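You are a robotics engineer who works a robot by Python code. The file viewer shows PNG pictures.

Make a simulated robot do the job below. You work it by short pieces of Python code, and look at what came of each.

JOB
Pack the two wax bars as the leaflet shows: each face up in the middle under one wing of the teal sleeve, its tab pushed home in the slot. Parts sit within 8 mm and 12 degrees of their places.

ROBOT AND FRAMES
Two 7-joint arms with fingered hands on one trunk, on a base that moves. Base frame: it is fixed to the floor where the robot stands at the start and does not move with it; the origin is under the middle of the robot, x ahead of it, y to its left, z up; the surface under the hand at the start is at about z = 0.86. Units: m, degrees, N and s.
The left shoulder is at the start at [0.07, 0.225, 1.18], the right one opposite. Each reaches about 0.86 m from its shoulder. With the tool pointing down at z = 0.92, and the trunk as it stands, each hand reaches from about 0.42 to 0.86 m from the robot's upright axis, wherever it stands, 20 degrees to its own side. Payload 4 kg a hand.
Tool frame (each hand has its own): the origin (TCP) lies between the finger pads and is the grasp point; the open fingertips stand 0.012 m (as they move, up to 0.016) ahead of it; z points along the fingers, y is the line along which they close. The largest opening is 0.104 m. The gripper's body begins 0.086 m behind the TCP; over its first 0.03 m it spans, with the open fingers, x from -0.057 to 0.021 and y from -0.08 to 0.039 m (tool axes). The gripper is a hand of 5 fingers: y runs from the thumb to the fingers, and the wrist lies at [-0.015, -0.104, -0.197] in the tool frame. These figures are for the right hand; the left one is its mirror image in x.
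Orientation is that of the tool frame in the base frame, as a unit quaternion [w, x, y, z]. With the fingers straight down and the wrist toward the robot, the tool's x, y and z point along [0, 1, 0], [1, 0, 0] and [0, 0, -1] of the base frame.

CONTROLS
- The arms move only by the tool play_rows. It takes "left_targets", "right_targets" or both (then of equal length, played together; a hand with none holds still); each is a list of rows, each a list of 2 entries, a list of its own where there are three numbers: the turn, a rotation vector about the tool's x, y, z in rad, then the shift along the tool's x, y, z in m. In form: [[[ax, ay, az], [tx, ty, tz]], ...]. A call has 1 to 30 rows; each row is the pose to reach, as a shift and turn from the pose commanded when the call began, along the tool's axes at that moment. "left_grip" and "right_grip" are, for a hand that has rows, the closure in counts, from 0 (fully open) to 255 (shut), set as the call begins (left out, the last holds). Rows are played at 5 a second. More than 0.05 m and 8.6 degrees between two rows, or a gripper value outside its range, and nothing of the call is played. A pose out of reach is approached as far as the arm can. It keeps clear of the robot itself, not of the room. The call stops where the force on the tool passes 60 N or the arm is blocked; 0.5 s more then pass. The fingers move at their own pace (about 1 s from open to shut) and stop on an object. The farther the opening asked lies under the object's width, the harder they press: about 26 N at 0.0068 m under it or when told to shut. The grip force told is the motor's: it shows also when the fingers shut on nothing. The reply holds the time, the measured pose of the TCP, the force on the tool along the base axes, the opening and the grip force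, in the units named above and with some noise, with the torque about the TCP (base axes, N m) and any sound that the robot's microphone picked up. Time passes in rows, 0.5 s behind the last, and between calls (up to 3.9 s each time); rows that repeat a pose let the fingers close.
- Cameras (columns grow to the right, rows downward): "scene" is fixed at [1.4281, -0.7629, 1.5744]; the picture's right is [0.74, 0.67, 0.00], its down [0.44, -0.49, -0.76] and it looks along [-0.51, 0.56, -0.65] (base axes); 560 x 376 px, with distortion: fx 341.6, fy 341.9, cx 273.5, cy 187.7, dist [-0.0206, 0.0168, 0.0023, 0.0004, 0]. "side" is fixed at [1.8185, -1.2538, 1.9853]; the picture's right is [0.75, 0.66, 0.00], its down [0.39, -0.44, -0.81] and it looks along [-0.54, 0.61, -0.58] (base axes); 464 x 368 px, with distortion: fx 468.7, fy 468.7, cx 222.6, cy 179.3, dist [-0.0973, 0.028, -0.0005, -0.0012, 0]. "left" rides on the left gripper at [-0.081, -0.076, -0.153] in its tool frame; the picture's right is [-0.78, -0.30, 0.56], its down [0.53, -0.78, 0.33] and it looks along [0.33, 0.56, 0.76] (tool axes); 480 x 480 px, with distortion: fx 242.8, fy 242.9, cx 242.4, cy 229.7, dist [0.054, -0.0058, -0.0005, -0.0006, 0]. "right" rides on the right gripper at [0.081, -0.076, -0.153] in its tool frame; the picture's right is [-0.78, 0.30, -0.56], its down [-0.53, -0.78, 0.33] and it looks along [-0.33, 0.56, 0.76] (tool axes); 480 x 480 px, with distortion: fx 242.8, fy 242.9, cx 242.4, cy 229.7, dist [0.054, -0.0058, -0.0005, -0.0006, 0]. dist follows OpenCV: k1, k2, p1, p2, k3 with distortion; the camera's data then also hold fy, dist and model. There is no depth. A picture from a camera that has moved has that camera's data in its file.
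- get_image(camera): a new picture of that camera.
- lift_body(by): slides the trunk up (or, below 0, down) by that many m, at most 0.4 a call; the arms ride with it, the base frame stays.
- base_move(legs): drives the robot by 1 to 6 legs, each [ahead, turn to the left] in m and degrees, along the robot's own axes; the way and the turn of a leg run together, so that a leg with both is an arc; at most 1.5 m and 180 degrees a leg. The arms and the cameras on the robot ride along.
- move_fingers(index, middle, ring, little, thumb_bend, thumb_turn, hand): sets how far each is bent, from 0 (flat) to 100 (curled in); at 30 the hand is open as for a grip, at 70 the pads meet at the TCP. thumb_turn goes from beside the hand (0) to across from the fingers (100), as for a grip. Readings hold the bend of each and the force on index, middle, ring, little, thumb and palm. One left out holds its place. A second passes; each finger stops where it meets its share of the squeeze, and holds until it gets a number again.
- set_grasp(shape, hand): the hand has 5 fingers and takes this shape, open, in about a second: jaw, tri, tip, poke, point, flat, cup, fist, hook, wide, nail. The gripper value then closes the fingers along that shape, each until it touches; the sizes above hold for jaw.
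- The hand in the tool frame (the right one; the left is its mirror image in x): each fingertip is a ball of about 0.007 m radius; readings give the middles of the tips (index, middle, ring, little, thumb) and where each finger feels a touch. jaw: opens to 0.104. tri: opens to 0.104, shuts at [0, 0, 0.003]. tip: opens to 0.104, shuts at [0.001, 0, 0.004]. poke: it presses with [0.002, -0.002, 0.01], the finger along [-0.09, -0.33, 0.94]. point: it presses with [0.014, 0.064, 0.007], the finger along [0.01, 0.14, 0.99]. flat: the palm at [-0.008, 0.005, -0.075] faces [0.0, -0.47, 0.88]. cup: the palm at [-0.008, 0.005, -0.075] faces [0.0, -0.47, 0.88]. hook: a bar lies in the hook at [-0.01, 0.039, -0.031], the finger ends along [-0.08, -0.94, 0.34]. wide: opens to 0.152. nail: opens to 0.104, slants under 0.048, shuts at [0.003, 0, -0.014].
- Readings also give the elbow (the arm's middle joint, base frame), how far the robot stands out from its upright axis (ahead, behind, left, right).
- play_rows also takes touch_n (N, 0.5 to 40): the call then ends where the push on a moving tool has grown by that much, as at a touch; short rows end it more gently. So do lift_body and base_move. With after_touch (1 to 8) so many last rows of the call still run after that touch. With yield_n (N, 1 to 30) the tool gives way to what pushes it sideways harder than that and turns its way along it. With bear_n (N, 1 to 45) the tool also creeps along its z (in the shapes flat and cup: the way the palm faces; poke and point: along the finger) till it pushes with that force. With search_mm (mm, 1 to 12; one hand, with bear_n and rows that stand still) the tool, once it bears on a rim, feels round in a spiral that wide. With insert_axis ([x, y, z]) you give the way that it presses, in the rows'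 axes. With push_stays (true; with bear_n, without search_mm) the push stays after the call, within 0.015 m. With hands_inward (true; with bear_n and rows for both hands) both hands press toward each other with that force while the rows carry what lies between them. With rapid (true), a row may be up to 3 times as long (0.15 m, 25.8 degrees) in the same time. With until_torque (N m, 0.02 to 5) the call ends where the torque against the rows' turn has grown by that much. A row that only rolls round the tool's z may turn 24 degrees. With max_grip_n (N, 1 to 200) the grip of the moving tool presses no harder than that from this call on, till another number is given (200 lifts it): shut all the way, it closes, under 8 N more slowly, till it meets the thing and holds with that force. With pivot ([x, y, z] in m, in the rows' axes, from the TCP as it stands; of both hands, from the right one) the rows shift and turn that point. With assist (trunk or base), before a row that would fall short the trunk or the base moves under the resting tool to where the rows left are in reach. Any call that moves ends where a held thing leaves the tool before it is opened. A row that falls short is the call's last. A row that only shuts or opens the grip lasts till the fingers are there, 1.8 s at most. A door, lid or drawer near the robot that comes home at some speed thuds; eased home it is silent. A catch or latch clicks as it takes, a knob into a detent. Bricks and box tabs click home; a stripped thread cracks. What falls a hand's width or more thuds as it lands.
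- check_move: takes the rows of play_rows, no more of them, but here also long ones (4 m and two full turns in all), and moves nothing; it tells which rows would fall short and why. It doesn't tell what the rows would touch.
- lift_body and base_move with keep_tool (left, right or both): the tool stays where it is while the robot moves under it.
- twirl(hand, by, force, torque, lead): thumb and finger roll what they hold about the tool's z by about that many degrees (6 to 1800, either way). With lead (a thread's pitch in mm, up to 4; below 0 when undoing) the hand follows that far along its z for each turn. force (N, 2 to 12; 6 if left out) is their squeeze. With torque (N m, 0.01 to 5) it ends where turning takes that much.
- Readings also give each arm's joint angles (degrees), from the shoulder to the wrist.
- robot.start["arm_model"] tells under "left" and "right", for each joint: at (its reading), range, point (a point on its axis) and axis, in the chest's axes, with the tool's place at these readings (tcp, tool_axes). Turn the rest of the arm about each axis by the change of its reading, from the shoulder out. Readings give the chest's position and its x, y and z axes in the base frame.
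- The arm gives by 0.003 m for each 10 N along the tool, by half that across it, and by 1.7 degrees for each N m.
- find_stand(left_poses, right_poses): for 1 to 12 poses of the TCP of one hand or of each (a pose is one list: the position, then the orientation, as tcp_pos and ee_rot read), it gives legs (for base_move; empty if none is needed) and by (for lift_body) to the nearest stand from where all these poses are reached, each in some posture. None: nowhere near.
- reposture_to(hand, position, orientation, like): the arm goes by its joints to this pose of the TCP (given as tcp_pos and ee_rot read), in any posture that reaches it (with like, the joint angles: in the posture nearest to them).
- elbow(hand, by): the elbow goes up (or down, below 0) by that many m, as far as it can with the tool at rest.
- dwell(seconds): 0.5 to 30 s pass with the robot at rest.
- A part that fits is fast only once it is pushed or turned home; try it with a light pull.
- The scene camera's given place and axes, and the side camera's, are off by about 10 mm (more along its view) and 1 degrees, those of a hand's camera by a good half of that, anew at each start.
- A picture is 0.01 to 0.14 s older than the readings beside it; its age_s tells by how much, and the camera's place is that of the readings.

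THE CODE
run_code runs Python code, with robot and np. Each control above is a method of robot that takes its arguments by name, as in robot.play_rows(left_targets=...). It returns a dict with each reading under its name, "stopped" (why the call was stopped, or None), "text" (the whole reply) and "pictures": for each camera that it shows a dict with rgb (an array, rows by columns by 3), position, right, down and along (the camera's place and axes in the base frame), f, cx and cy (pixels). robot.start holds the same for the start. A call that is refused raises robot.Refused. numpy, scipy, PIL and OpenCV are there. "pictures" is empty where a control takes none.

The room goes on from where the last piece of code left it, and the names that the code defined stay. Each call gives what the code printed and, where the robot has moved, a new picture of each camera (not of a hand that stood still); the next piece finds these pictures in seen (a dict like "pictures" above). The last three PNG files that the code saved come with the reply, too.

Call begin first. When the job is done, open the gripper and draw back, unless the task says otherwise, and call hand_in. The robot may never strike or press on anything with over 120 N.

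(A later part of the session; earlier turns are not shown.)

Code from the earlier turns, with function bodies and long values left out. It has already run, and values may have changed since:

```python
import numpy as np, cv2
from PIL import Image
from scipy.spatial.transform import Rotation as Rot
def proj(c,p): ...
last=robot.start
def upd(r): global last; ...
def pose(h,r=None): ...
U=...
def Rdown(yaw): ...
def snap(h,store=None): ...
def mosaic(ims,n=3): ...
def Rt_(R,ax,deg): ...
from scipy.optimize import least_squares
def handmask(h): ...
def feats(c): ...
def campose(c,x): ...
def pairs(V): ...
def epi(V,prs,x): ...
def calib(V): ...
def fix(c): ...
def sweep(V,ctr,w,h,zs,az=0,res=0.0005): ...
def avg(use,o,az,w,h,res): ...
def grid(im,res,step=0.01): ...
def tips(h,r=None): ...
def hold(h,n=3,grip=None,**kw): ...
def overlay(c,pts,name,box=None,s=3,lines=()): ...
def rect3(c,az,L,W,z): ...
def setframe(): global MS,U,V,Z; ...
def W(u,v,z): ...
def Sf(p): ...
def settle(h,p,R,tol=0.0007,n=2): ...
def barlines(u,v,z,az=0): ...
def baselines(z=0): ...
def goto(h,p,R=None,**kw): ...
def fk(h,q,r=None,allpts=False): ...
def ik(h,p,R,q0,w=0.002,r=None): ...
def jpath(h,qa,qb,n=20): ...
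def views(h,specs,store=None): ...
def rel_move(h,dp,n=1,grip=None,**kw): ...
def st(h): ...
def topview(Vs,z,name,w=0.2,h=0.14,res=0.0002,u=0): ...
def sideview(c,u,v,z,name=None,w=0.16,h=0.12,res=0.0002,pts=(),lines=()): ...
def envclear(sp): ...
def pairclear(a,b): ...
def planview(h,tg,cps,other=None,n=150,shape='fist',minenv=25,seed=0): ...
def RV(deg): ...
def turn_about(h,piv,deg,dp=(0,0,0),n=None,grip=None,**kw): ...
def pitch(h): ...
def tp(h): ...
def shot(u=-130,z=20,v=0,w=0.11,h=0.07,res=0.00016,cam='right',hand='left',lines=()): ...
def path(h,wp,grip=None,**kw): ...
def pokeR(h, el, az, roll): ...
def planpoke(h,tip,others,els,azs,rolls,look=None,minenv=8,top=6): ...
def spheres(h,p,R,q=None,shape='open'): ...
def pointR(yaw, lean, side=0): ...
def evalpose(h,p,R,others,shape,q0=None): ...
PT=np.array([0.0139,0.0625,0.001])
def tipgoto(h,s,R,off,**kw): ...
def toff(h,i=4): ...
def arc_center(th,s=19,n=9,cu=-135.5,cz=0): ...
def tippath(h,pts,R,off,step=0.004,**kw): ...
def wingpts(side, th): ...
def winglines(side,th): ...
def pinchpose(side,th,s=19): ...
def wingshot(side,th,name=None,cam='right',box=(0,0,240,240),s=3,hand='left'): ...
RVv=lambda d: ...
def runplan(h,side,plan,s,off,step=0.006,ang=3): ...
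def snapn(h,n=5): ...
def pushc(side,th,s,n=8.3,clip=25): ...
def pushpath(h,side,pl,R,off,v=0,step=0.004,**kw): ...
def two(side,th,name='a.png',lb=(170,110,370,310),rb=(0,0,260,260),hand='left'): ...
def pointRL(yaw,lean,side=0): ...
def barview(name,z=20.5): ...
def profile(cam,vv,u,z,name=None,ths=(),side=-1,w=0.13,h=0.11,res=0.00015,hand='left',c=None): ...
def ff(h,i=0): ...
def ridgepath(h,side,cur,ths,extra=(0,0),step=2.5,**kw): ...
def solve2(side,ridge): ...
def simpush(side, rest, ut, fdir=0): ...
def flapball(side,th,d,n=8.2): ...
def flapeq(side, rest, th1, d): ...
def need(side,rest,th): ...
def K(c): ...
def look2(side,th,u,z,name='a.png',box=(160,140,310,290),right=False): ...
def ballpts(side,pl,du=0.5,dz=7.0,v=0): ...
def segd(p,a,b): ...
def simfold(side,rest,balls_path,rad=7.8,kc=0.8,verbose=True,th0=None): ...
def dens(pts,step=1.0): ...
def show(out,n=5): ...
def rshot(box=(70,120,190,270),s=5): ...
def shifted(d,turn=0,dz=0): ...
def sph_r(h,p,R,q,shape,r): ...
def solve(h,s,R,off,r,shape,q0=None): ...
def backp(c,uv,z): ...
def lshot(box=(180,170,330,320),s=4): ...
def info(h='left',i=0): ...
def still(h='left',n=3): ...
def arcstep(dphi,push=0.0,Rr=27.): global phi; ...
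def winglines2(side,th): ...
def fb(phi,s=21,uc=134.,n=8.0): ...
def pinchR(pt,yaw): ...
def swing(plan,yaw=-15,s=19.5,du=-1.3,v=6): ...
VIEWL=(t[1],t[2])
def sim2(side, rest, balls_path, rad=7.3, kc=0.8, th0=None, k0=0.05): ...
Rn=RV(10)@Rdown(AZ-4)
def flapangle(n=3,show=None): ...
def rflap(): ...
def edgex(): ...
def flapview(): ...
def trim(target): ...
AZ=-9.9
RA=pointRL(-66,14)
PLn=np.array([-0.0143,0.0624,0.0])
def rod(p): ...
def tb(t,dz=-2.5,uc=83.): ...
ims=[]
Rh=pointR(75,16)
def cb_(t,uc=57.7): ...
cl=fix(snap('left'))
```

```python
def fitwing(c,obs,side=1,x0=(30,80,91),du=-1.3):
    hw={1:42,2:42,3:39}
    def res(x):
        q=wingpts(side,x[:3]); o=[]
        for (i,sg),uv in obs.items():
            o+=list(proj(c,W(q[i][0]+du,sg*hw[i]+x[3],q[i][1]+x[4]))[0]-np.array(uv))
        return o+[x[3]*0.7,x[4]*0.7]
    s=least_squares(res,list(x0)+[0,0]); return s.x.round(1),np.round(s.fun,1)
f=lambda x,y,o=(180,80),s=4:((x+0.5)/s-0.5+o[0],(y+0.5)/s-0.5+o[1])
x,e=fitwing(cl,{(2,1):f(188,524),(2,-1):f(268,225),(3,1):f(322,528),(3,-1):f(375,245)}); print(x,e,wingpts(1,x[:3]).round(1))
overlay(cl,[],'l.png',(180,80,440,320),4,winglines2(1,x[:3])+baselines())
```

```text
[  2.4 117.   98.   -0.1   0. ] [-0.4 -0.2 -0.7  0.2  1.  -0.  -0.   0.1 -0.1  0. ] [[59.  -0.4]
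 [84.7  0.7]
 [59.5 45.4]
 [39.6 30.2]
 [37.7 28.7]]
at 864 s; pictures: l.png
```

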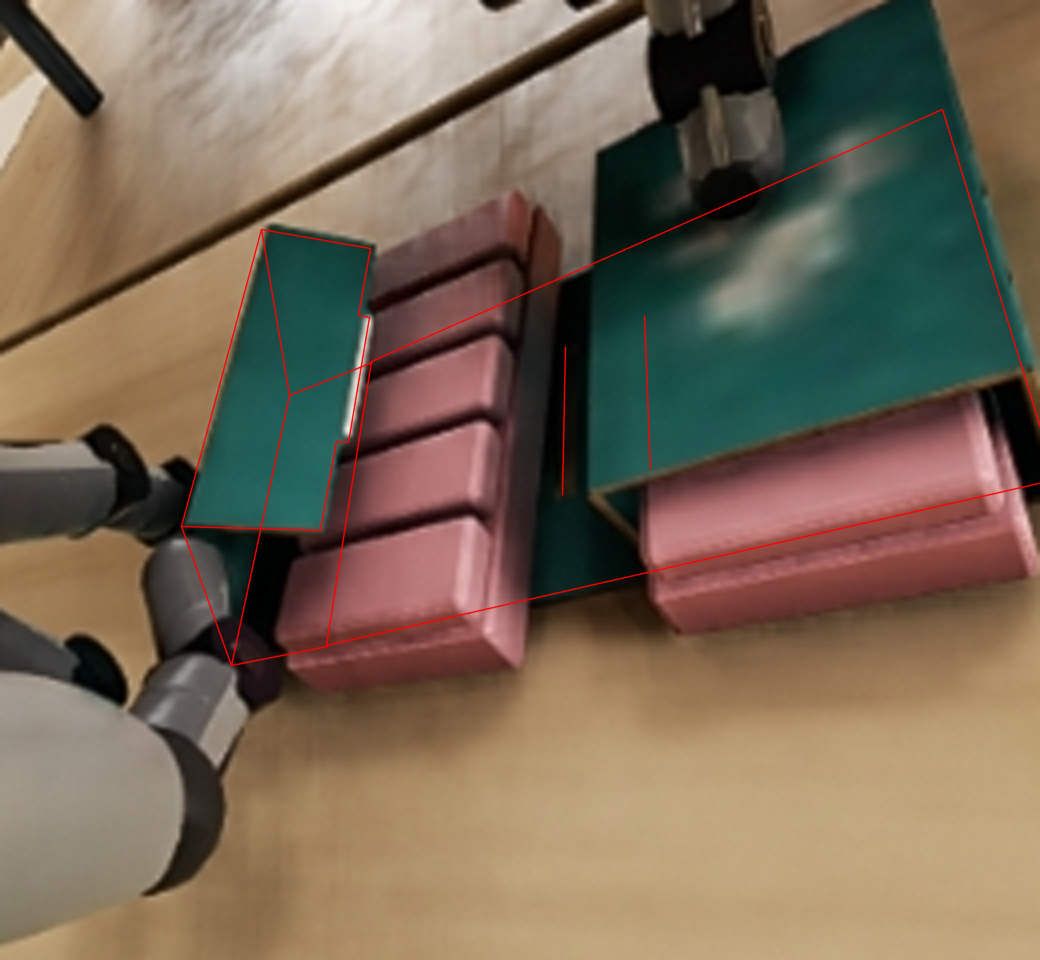

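```python
r=tippath('left',[(88,18,27),(98,18,29),(110,18,30),(122,18,32)],RA,PLn,step=0.005); info()
r=tippath('left',[(135,30,40)],RA,PLn,step=0.01); info()
cl=fix(snap('left')); overlay(cl,[],'l.png',(200,80,460,320),4,winglines2(1,(2,80,95))+baselines())
```

```text
tip [120.4  16.8  31.6] F [0.6 0.  0.8] ff [0.0, 0.1] 0.0 
 tip [136.   31.8  40.9] F [-0.   0.1  0.3] ff [0.0, 0.1] 0.0
at 868 s; pictures: scene, left, side, l.png
```

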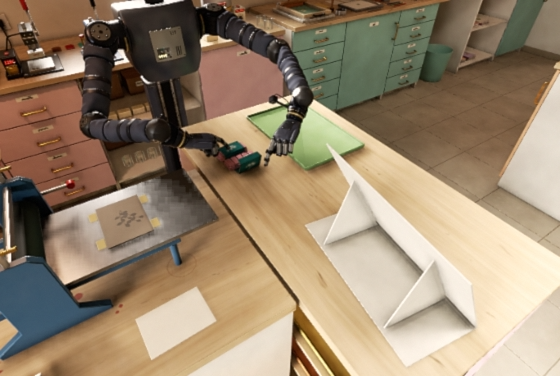

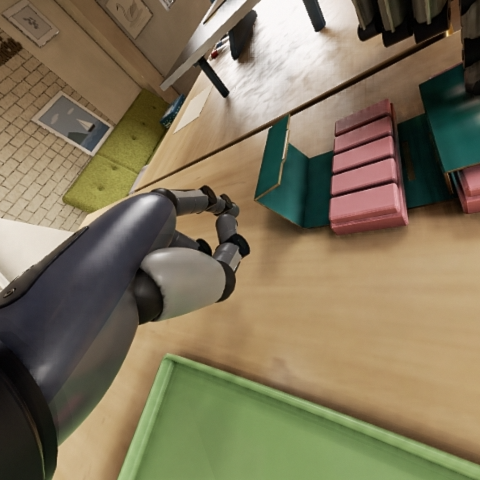

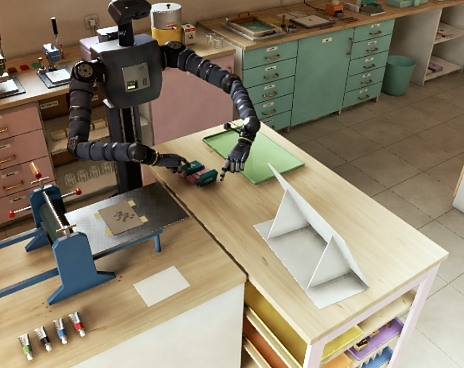

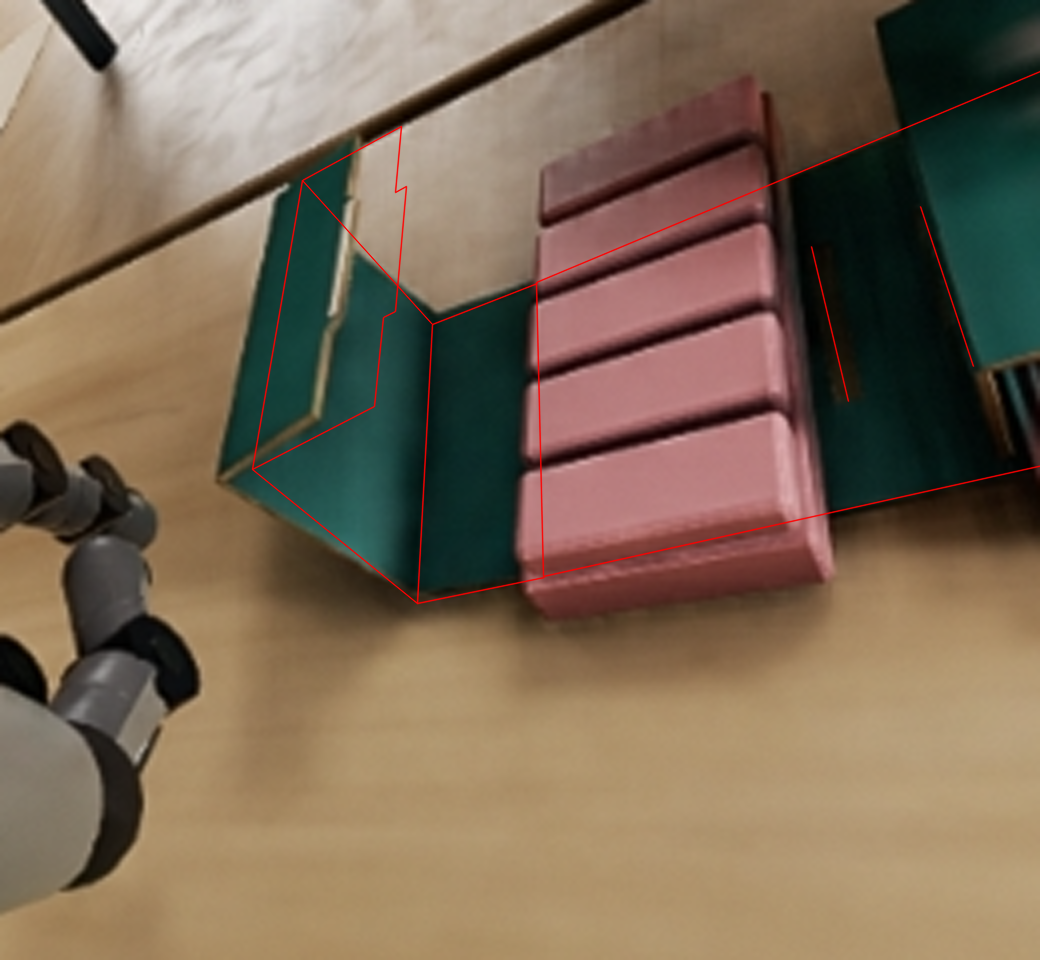

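```python
g=lambda x,y:f(x,y,(200,80))
x,e=fitwing(cl,{(2,1):g(220,479),(2,-1):g(277,188),(3,1):g(318,417),(3,-1):g(358,137),(1,1):g(418,598),(1,-1):g(438,315)},x0=(2,72,91)); print(x,e,wingpts(1,x[:3]).round(1))
```

```text
[ 7.6 63.9 99.2  0.2 -0.2] [-0.7  0.6 -1.   2.1  1.3 -1.3  0.4 -0.6  0.1 -0.4 -1.   0.1  0.1 -0.1] [[ 59.   -0.4]
 [ 84.5   3. ]
 [100.8  51.6]
 [ 76.1  55.7]
 [ 73.7  56.1]]
at 868 s; pictures: none, as the robot has not moved
```

```python
def RyB(b): return Rot.from_rotvec([0,np.radians(b),0]).as_matrix()
oth=spheres('right',*pose('right'),last['right_joint angles'],'point')
THW=np.array([-0.0003,-0.0291,0.0018])
for pt,b in((-30,-20),(-30,-30),(-38,-28)):
    RT=RV(pt)@Rdown(AZ)@RyB(b)
    for s in [(60,70,70),(62,12,49),(85,12,50),(104,12,48)]:
        print(pt,b,s,[np.round(a) for a in evalpose('left',W(*s)-RT@THW,RT,[oth],'open')])
```

```text
-30 -20 (60, 70, 70) [array([ 108.,   27., -145.,   98.,  162.,   44.,  -16.]), np.float64(8.0), np.float64(8.0), np.int64(54), np.int64(96), np.int64(2)]
-30 -20 (62, 12, 49) [array([  23.,  -21.,   -6.,   93.,  162.,   49., -165.]), np.float64(6.0), np.float64(6.0), np.int64(4), np.int64(54), np.int64(2)]
-30 -20 (85, 12, 50) [array([ 103.,   16., -145.,   86.,  162.,   41.,   -9.]), np.float64(10.0), np.float64(10.0), np.int64(6), np.int64(46), np.int64(2)]
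-30 -20 (104, 12, 48) [array([ 102.,   15., -145.,   81.,  162.,   38.,   -8.]), np.float64(9.0), np.float64(10.0), np.int64(32), np.int64(40), np.int64(2)]
-30 -30 (60, 70, 70) [array([ 109.,   27., -145.,   98.,  162.,   41.,  -10.]), np.float64(1.0), np.float64(1.0), np.int64(54), np.int64(98), np.int64(2)]
-30 -30 (62, 12, 49) [array([ 104.,   18., -145.,   92.,  162.,   44.,   -5.]), np.float64(3.0), np.float64(3.0), np.int64(5), np.int64(63), np.int64(2)]
-30 -30 (85, 12, 50) [array([ 104.,   16., -145.,   86.,  162.,   40.,   -3.]), np.float64(2.0), np.float64(3.0), np.int64(6), np.int64(68), np.int64(2)]
-30 -30 (104, 12, 48) [array([ 102.,   15., -145.,   81.,  162.,   37.,   -2.]), np.float64(2.0), np.float64(2.0), np.int64(32), np.int64(64), np.int64(2)]
-38 -28 (60, 70, 70) [array([  83.,   41., -109.,  100.,  162.,   43.,  -47.]), np.float64(0.0), np.float64(0.0), np.int64(52), np.int64(97), np.int64(2)]
-38 -28 (62, 12, 49) [array([  78.,   32., -106.,   94.,  162.,   47.,  -48.]), np.float64(0.0), np.float64(0.0), np.int64(3), np.int64(58), np.int64(2)]
-38 -28 (85, 12, 50) [array([  82.,   29., -111.,   89.,  162.,   44.,  -43.]), np.float64(0.0), np.float64(0.0), np.int64(4), np.int64(54), np.int64(2)]
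-38 -28 (104, 12, 48) [array([  82.,   28., -111.,   84.,  162.,   41.,  -42.]), np.float64(0.0), np.float64(0.0), np.int64(30), np.int64(47), np.int64(2)]
at 868 s; pictures: none, as the robot has not moved
```

```python
def pathcheck(h,wps,shape,oth,n=4):
    q=np.array(last[h+'_joint angles'],float); p0,R0=pose(h); worst=[99,99,99,0]
    for p1,R1 in wps:
        for f_ in np.linspace(0,1,n+1)[1:]:
            R=R0@Rot.from_rotvec(Rot.from_matrix(R0.T@R1).as_rotvec()*f_).as_matrix(); p=p0+(p1-p0)*f_
            q,e,ea,ec,pc,mg=evalpose(h,p,R,oth,shape,q0=q); worst=[min(worst[0],ec),min(worst[1],pc),min(worst[2],mg),max(worst[3],e)]
        print(Sf(p1).round(),q.round(),'env,pair,margin,err',worst); worst=[99,99,99,0]; p0,R0=p1,R1
RT=RV(-30)@Rdown(AZ)@RyB(-18)
Rmid=RV(0)@Rdown(AZ-10)
wps=[(W(130,80,90),Rmid),(W(60,75,80)-RT@THW,RT),(W(60,12,52)-RT@THW,RT),(W(104,12,48)-RT@THW,RT)]
pathcheck('left',wps,'open',[oth])
```

```text
[130.  80.  90.] [  98.   20. -111.   66.   76.  -49.   50.] env,pair,margin,err [12, 99, 36, 0]
[84. 76. 96.] [ 82.  40. -99. 101.   8. -50. 106.] env,pair,margin,err [65, 99, 37, 0]
[84. 13. 68.] [ 78.  29. -98.  94.   5. -54. 108.] env,pair,margin,err [9, 53, 45, 0]
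[128.  13.  64.] [ 78.  26. -98.  83.   6. -47. 107.] env,pair,margin,err [6, 35, 49, 0]
at 868 s; pictures: none, as the robot has not moved
```

```python
r=rel_move('left',(10,35,50),3)
r=goto('left',wps[0][0],wps[0][1],step=0.025,ang=7)
r=upd(robot.set_grasp(shape='tip',hand='left')); r=hold('left',5,grip=150); THW=np.array(last['left_fingertips'][4]); print(last['left_fingertips'])
r=tipgoto('left',(55,75,80),RT,THW,step=0.025,ang=6)
r=tippath('left',[(52,12,78),(56,12,50)],RT,THW,step=0.012); info('left',4); print(Sf(tips('left')).round()); print(last['left_finger forces']); info('right')
cl=fix(snap('left')); overlay(cl,tips('left')[[4]],'l.png',(180,150,440,410),4,winglines2(1,(7,64,99)))
```

```text
[[-0.0001, 0.0282, 0.0036], [0.0085, -0.0033, -0.0466], [0.0254, -0.0081, -0.0555], [0.0366, -0.0079, -0.0623], [-0.0006, -0.0288, 0.0029]]
 tip [55.4 11.5 48.6] F [-0.2  0.6  0.5] ff [0.0, 0.0] 0.0 
[[105.  12.  77.]
 [ 55.  35. 100.]
 [ 49.  54. 100.]
 [ 48.  67. 103.]
 [ 55.  11.  49.]]
[0.0, 0.0, 0.0, 0.0, 0.0, 0.0]
 tip [-32.4  -8.8  33. ] F [ 0.5 -0.4  6.1] ff [5.5, 0.0] 0.0    contact [-32.4  -8.7  27. ] rel tip [ 0.   0.1 -6. ]
at 878 s; pictures: scene, right, left, side, l.png
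```

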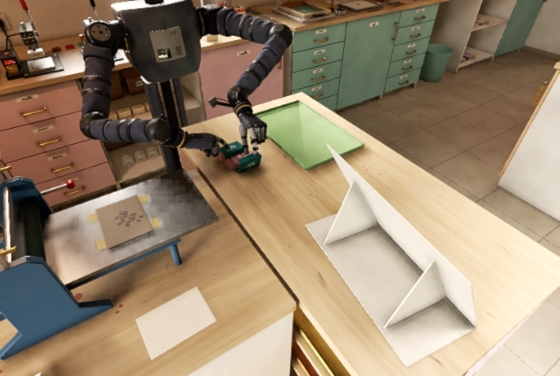

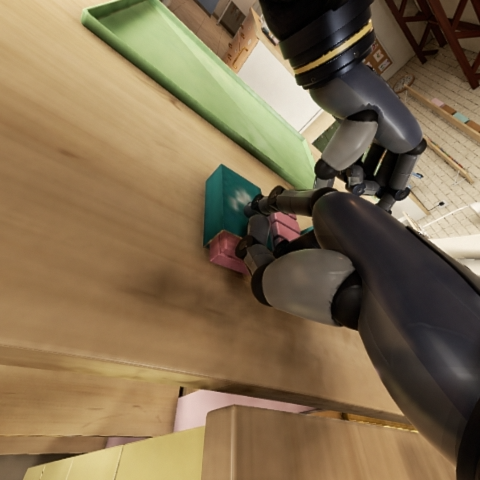

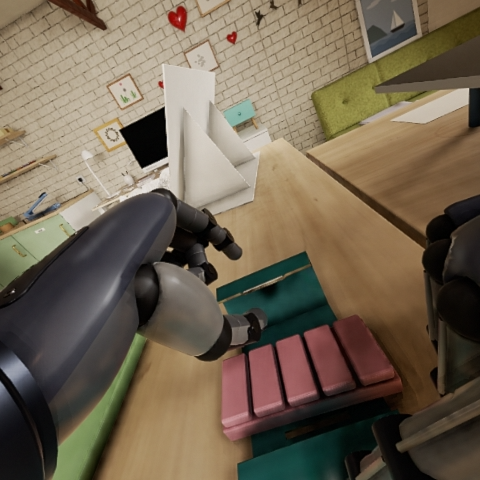

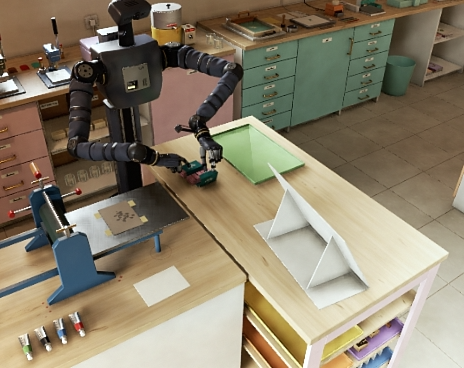

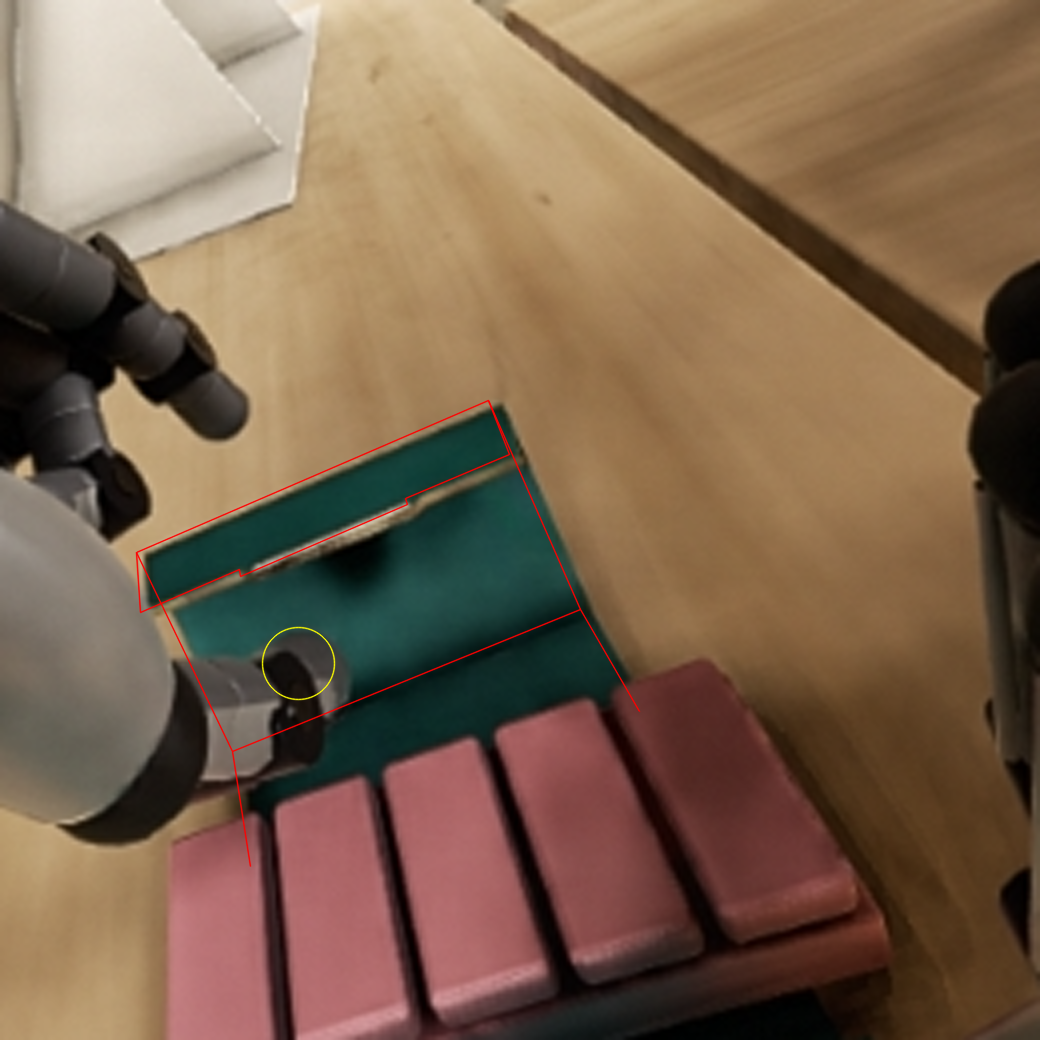

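```python
r=tippath('left',[(66,8,47.5),(72,8,48),(82,8,49.5),(92,8,50.5)],RT,THW,step=0.003); info('left',4); print(last['left_finger forces'])
cl=fix(snap('left')); overlay(cl,tips('left')[[4]],'l.png',(200,220,380,400),6,winglines2(1,(4,50,91)))
```

```text
tip [91.3  9.8 50. ] F [0.3 0.6 0.5] ff [0.0, 0.1] 0.2 
[0.0, 0.1, 0.1, 0.0, 0.2, 0.0]
at 882 s; pictures: scene, left, side, l.png
```

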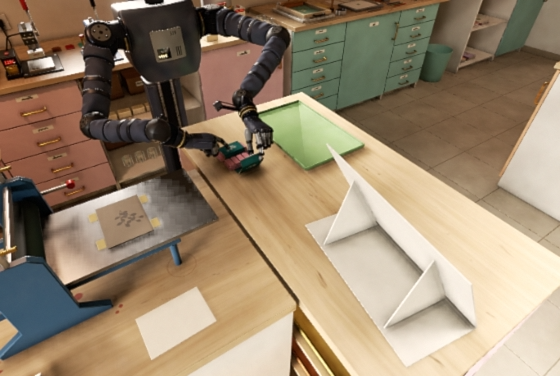

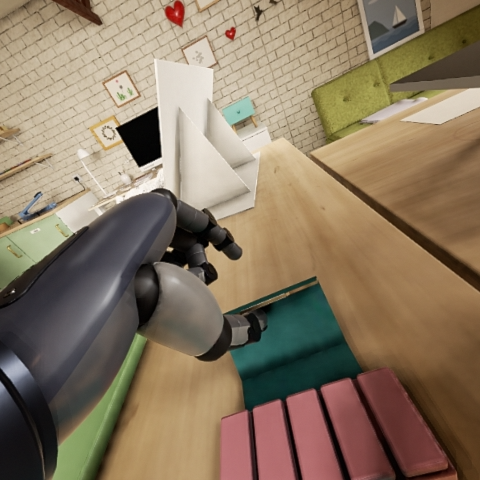

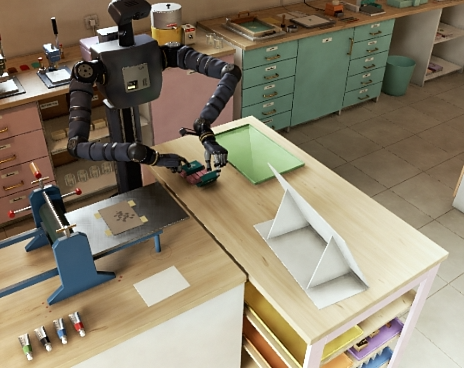

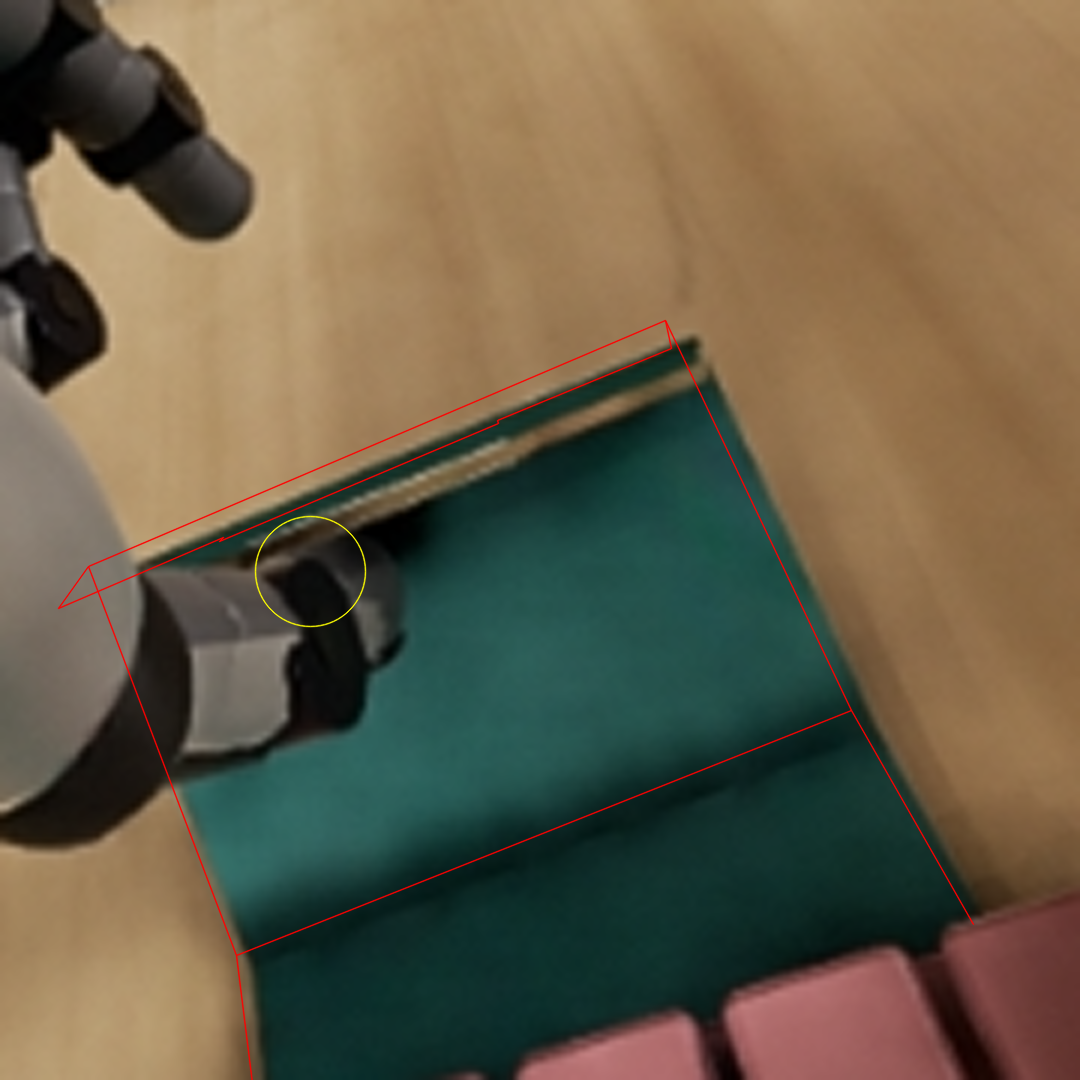

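```python
r=tippath('left',[(97.5,8,50.8)],RT,THW,step=0.002); info('left',4)
cl=fix(snap('left')); a=overlay(cl,[],None,(220,230,360,370),6,winglines2(1,(3,45,87)))
r=tippath('left',[(88,8,48),(76,8,46),(64,10,46),(58,14,55),(55,70,80)],RT,THW,step=0.006); info('left',4)
pV=VIEWL[0]+U*(-0.03)+Z*0.0; RVw=VIEWL[1]
p0,R0=pose('left'); Rm=R0@Rot.from_rotvec(Rot.from_matrix(R0.T@RVw).as_rotvec()*0.5).as_matrix()
wps=[((p0+pV)/2+Z*0.03+V*0.03,Rm),(pV,RVw)]
pathcheck('left',wps,'open',[oth])
r=goto('left',pV,RVw,via=wps[:1],step=0.025,ang=6); st('left')
b=profile('left',42,80,35,None,[(5,52,88)],side=1,w=0.14,h=0.126,res=0.00015)
Image.fromarray(np.hstack([a[:839],b[:839]])).save('a.png'); print(Sf(fix(snap('left'))['position']))
```

```text
tip [94.8  7.7 50.2] F [-0.  -0.3 -0.7] ff [0.0, 0.0] 0.2 
 tip [55.2 71.3 80.3] F [-0.8  0.2 -0.2] ff [0.1, 0.0] 0.0 
[118.  92. 139.] [ 83.  46. -99.  90. -45. -12. 113.] env,pair,margin,err [73, 99, 33, 0]
[157.  53. 121.] [ 63.  27. -56.  55. -48.  45.  47.] env,pair,margin,err [54, 99, 50, 0]
left tcp [155.   52.3 120.6] F [0.  0.  0.4] ff [0.1, 0.0, 0.0, 0.1, 0.0, 0.1] w 0.0399 q [58.0, 23.4, -43.8, 55.6, -60.0, 49.7, 50.5]
[ 24.5615 186.2779  95.4832]
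at 891 s; pictures: scene, left, side, a.png
```

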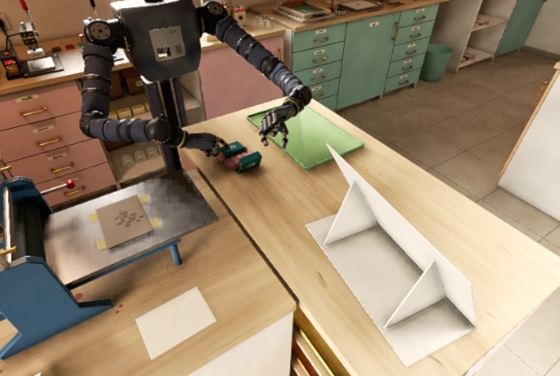

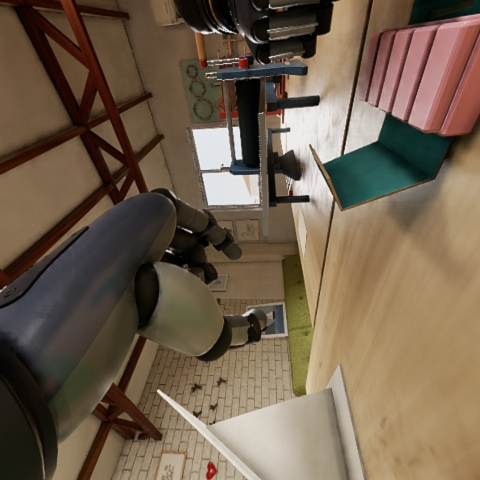

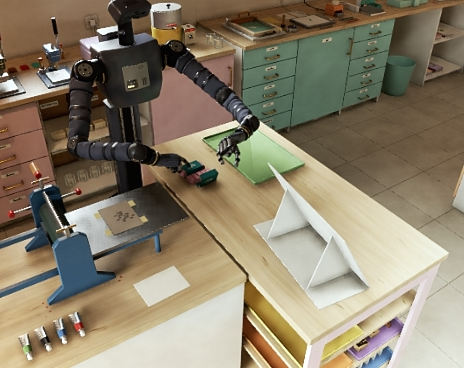

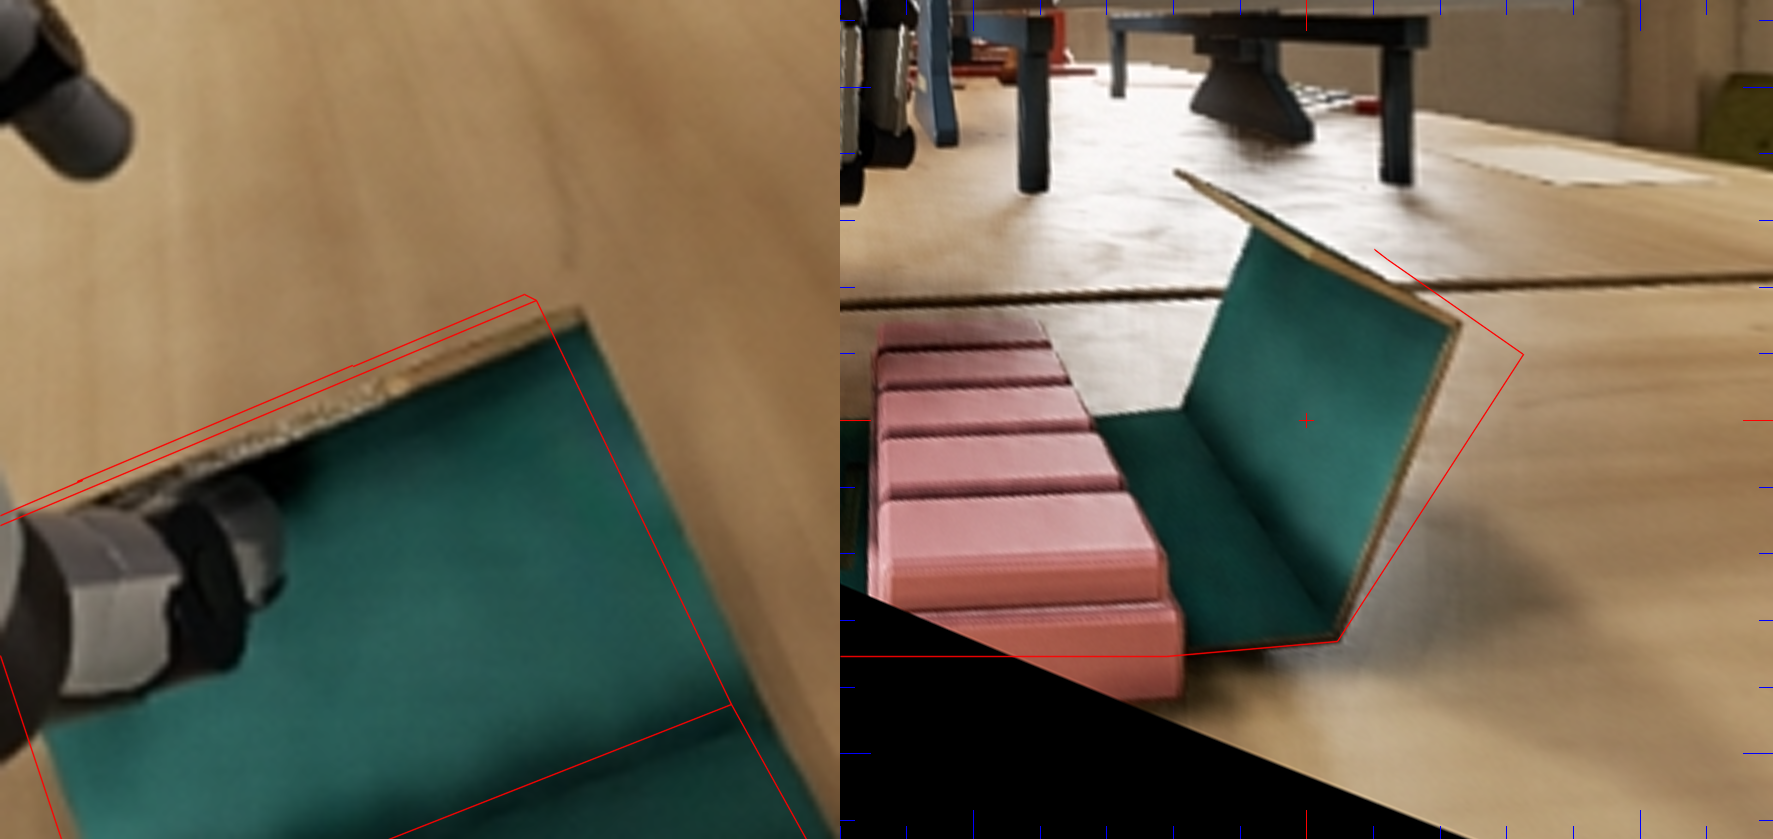

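```python
RA=pointRL(-70,14)
p0,R0=pose('left'); Rm=R0@Rot.from_rotvec(Rot.from_matrix(R0.T@Rn).as_rotvec()*0.5).as_matrix()
wps=[(p0+Z*0.03+V*0.04-U*0.02,Rm),(W(125,85,110),Rn),(W(125,50,75)-RA@PLn,RA),(W(120,18,46)-RA@PLn,RA)]
pathcheck('left',wps,'point',[oth])
r=goto('left',wps[1][0],wps[1][1],via=wps[:1],step=0.025,ang=7); st('left')
r=upd(robot.set_grasp(shape='point',hand='left'))
r=goto('left',*wps[2],step=0.025,ang=7); st('left')
r=goto('left',*wps[3],step=0.012); info(); print(last['left_bend'])
cl=fix(snap('left')); overlay(cl,tips('left')[[0]],'l.png',(180,80,440,320),4,winglines2(1,(6,63,86))+baselines())
```

```text
[135.  92. 151.] [  62.   30.  -49.   84. -131.   51.  170.] env,pair,margin,err [82, 99, 2, 0]
[125.  85. 110.] [  89.   -4.   -9.    4. -162.   73.  170.] env,pair,margin,err [78, 99, 2, np.float64(31.9)]
[118. 112.  60.] [  80.    5.    8.    4. -136.   78.   98.] env,pair,margin,err [63, 99, 2, np.float64(36.4)]
[113.  80.  31.] [  77.    2.    6.    4. -134.   74.   97.] env,pair,margin,err [42, 99, 2, np.float64(19.8)]
left tcp [124.1  83.7 110. ] F [ 1.   0.9 -0.6] ff [0.0, 0.0, 0.0, 0.0, 0.0, 0.0] w 0.0399 q [99.3, 15.7, -109.6, 55.8, 88.4, -60.6, 45.6]
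left tcp [117.2 112.3  58.3] F [-0.8  0.4 -0.1] ff [0.0, 0.0, 0.1, 0.0, 0.0, 0.0] w 0.0957 q [75.2, 28.9, -76.8, 49.9, 119.7, -54.1, -61.5]
 tip [121.2  17.9  48.5] F [ 0.4  0.7 -0.1] ff [0.0, 0.0] 0.1 
[29.0, 100.0, 100.0, 100.0, 99.0, 87.0]
at 903 s; pictures: scene, left, side, l.png
```

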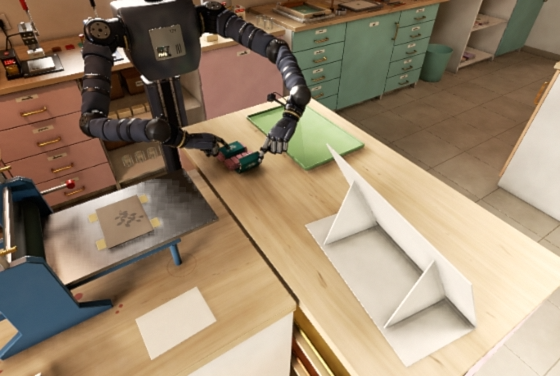

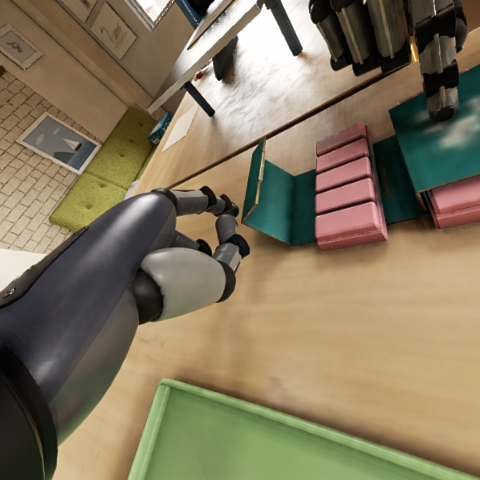

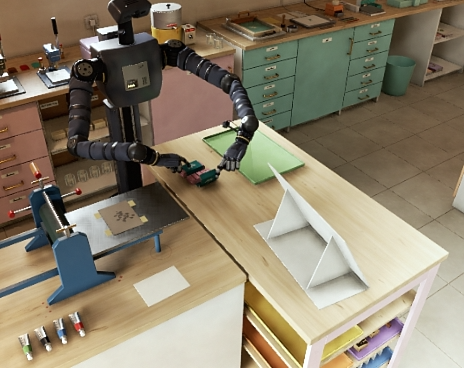

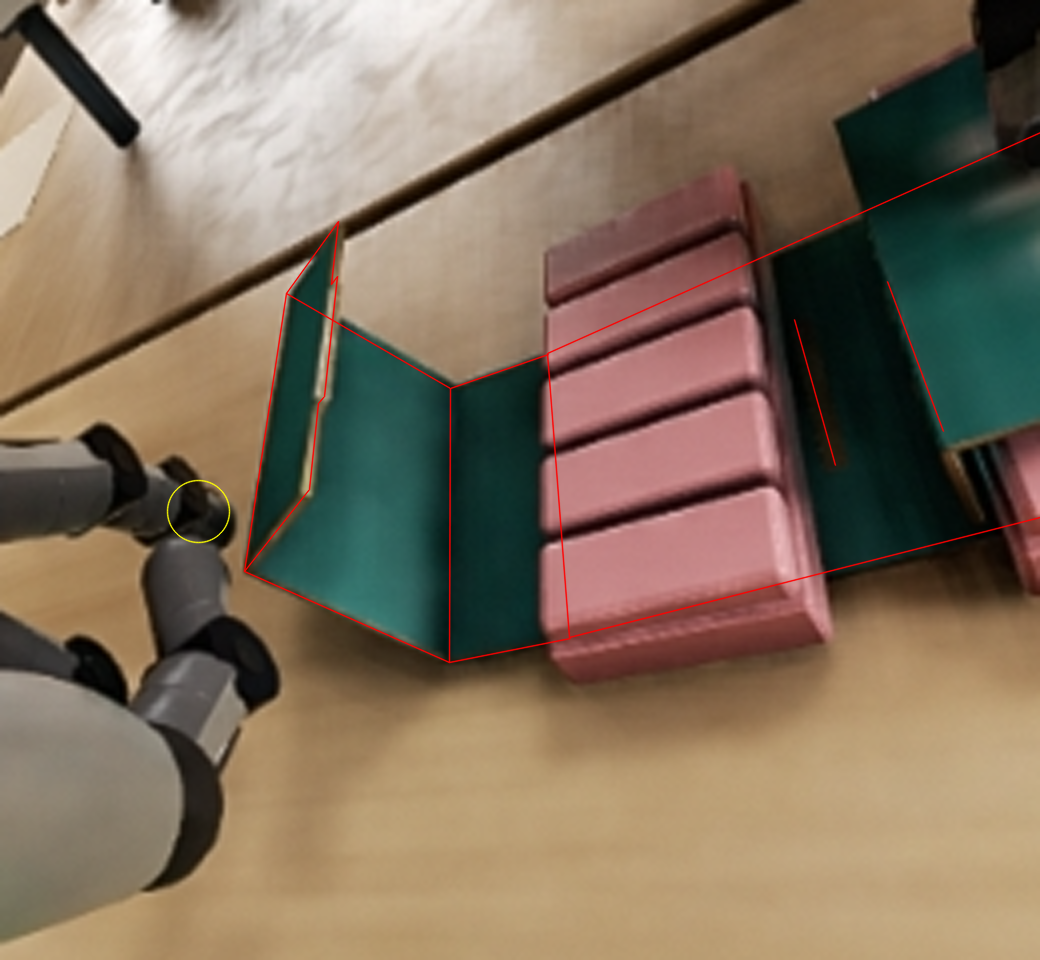

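```python
r=tippath('left',[(111,16,45),(102,16,48.5),(93,16,52),(85,16,54.5),(77.5,16,56.3)],RA,PLn,step=0.003); info(); print(last['left_finger forces'])
cl=fix(snap('left')); overlay(cl,[],'l.png',(180,110,420,330),4,winglines2(1,(25,80,86))+baselines())
```

```text
tip [78.6 16.6 55.6] F [0.6 0.2 0.6] ff [0.3, 0.0] 0.0    contact [70.7 15.7 53.3] rel tip [-7.9 -1.  -2.3]
[0.3, 0.0, 0.1, 0.0, 0.0, 0.0]
at 907 s; pictures: scene, right, left, side, l.png
```

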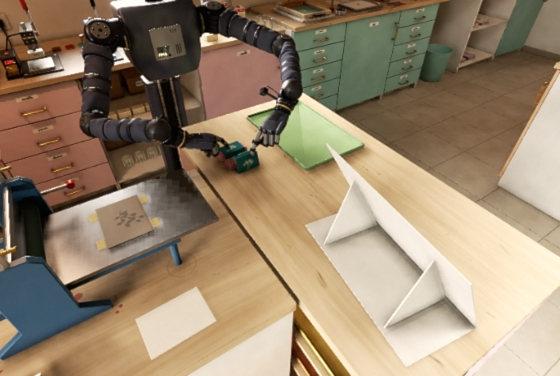

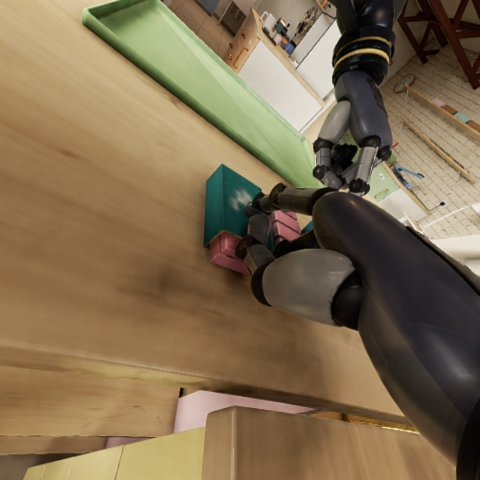

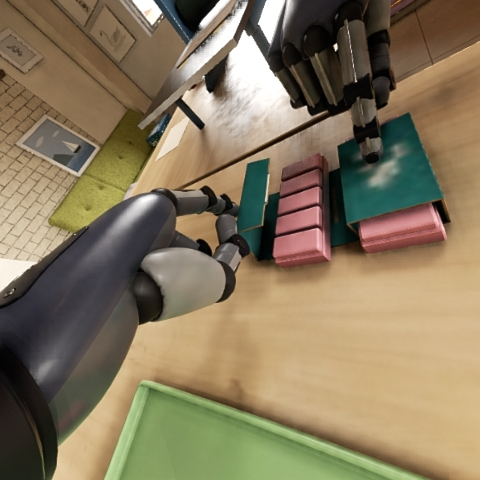

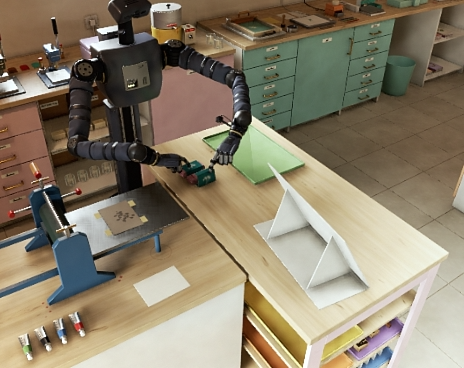

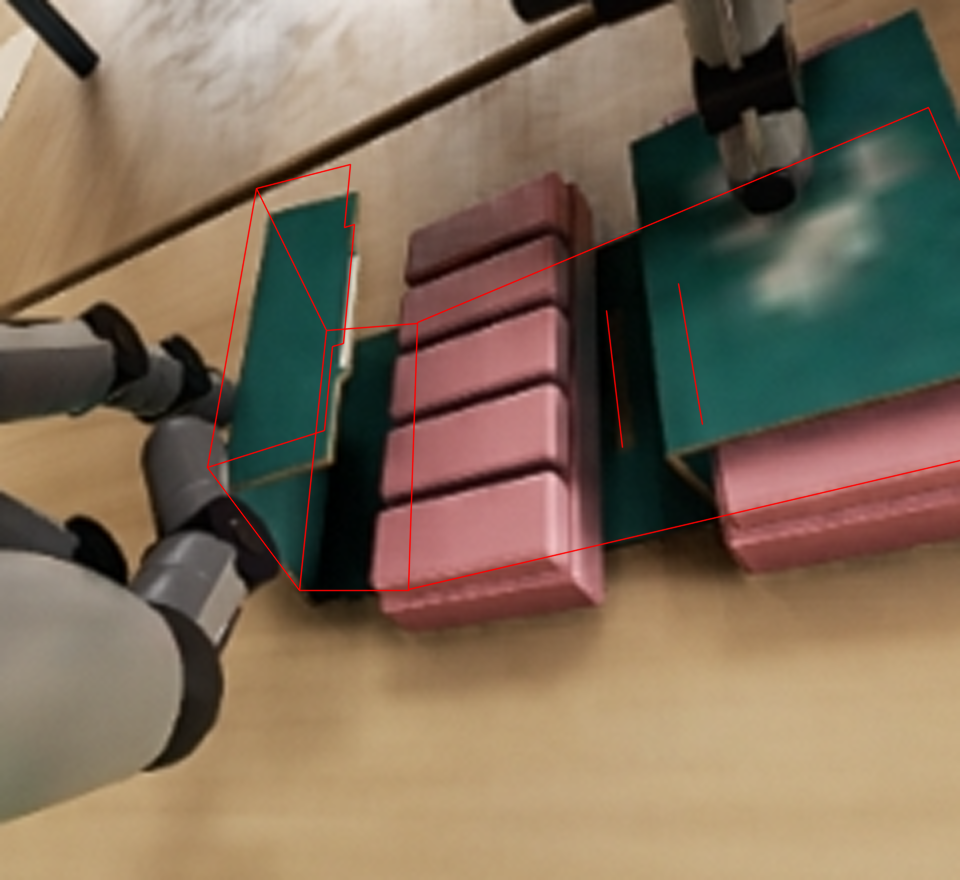

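```python
g=lambda x,y:f(x,y,(180,110))
x,e=fitwing(cl,{(2,1):g(226,488),(2,-1):g(268,213),(3,1):g(332,461),(3,-1):g(358,192),(1,1):g(313,603)},x0=(20,85,86)); print(x,e,wingpts(1,x[:3]).round(1))
x,e=fitwing(cl,{(2,1):g(226,488),(2,-1):g(268,213),(3,1):g(332,461),(3,-1):g(358,192),(1,1):g(313,603)},x0=(20,85,86),du=-2.3); print(x,e,wingpts(1,x[:3]).round(1))
```

```text
[ 6.3 96.9 89.  -0.   0.1] [-1.2  0.3 -0.4  0.2  1.  -1.1  0.3  0.2  0.5  0.5 -0.   0.1] [[59.  -0.4]
 [84.5  2.4]
 [72.8 52.4]
 [48.4 47.1]
 [46.  46.6]]
[ 6.8 95.6 90.2  0.4  0.2] [-1.3  0.3 -0.5 -0.1  1.1 -1.   0.4  0.1  1.1  0.6  0.3  0.2] [[59.  -0.4]
 [84.5  2.6]
 [73.5 52.7]
 [49.1 47.3]
 [46.8 46.8]]
at 907 s; pictures: none, as the robot has not moved
```

```python
r=tippath('left',[(88,16,55),(100,16,51),(112,16,47),(124,22,46)],RA,PLn,step=0.006); info()
oth=spheres('right',*pose('right'),last['right_joint angles'],'point')
for yw,ln,ro in((-52,5,28),(-48,5,30),(-45,5,30)):
    RB=RV(ro)@pointRL(yw,ln)
    ax=RB@np.array([-0.01,0.14,0.99]); a_=ax@MS
    tp_=np.array(last['left_fingertips']); print(yw,ln,ro,'slant',round(np.degrees(np.arctan2(-a_[0],-a_[2]))),(((tp_-tp_[0])@RB.T)@MS*1000).round().tolist())
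    for s in [(112,30,25),(102,30,7),(68,30,26)]:
        print('   ',s,[np.round(a) for a in evalpose('left',W(*s)-RB@PLn,RB,[oth],'point')])
cl=fix(snap('left')); overlay(cl,[],'l.png',(180,80,440,320),4,winglines2(1,(6,63,86))+baselines())
```

```text
tip [125.2  21.6  45.1] F [-0.7  0.1 -0.6] ff [0.0, 0.0] 0.0 
-52 5 28 slant 20 [[0.0, 0.0, 0.0], [-1.0, 72.0, 58.0], [11.0, 85.0, 58.0], [21.0, 92.0, 57.0], [-10.0, 23.0, 32.0]]
    (112, 30, 25) [array([ 81.,   9., -85.,  19., 115., -75., -35.]), np.float64(0.0), np.float64(0.0), np.int64(36), np.int64(132), np.int64(17)]
    (102, 30, 7) [array([ 79.,  13., -87.,  28., 115., -71., -32.]), np.float64(0.0), np.float64(0.0), np.int64(18), np.int64(128), np.int64(26)]
    (68, 30, 26) [array([ 81.,  24., -90.,  51., 115., -66., -20.]), np.float64(0.0), np.float64(0.0), np.int64(37), np.int64(103), np.int64(47)]
-48 5 30 slant 22 [[0.0, 0.0, 0.0], [-3.0, 70.0, 61.0], [8.0, 83.0, 61.0], [17.0, 91.0, 59.0], [-10.0, 21.0, 34.0]]
    (112, 30, 25) [array([ 81.,  10., -87.,  23., 114., -74., -28.]), np.float64(0.0), np.float64(0.0), np.int64(38), np.int64(133), np.int64(21)]
    (102, 30, 7) [array([ 80.,  13., -88.,  30., 115., -71., -26.]), np.float64(0.0), np.float64(0.0), np.int64(20), np.int64(128), np.int64(28)]
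    (68, 30, 26) [array([ 82.,  24., -92.,  52., 114., -66., -14.]), np.float64(0.0), np.float64(0.0), np.int64(39), np.int64(103), np.int64(47)]
-45 5 30 slant 21 [[0.0, 0.0, 0.0], [-6.0, 68.0, 62.0], [5.0, 82.0, 63.0], [13.0, 90.0, 62.0], [-11.0, 20.0, 34.0]]
    (112, 30, 25) [array([ 82.,  13., -89.,  30., 114., -71., -22.]), np.float64(0.0), np.float64(0.0), np.int64(39), np.int64(133), np.int64(28)]
    (102, 30, 7) [array([ 81.,  15., -90.,  36., 113., -68., -19.]), np.float64(0.0), np.float64(0.0), np.int64(21), np.int64(128), np.int64(34)]
    (68, 30, 26) [array([ 83.,  25., -93.,  55., 112., -64.,  -9.]), np.float64(0.0), np.float64(0.0), np.int64(37), np.int64(103), np.int64(48)]
at 910 s; pictures: scene, left, side, l.png
```

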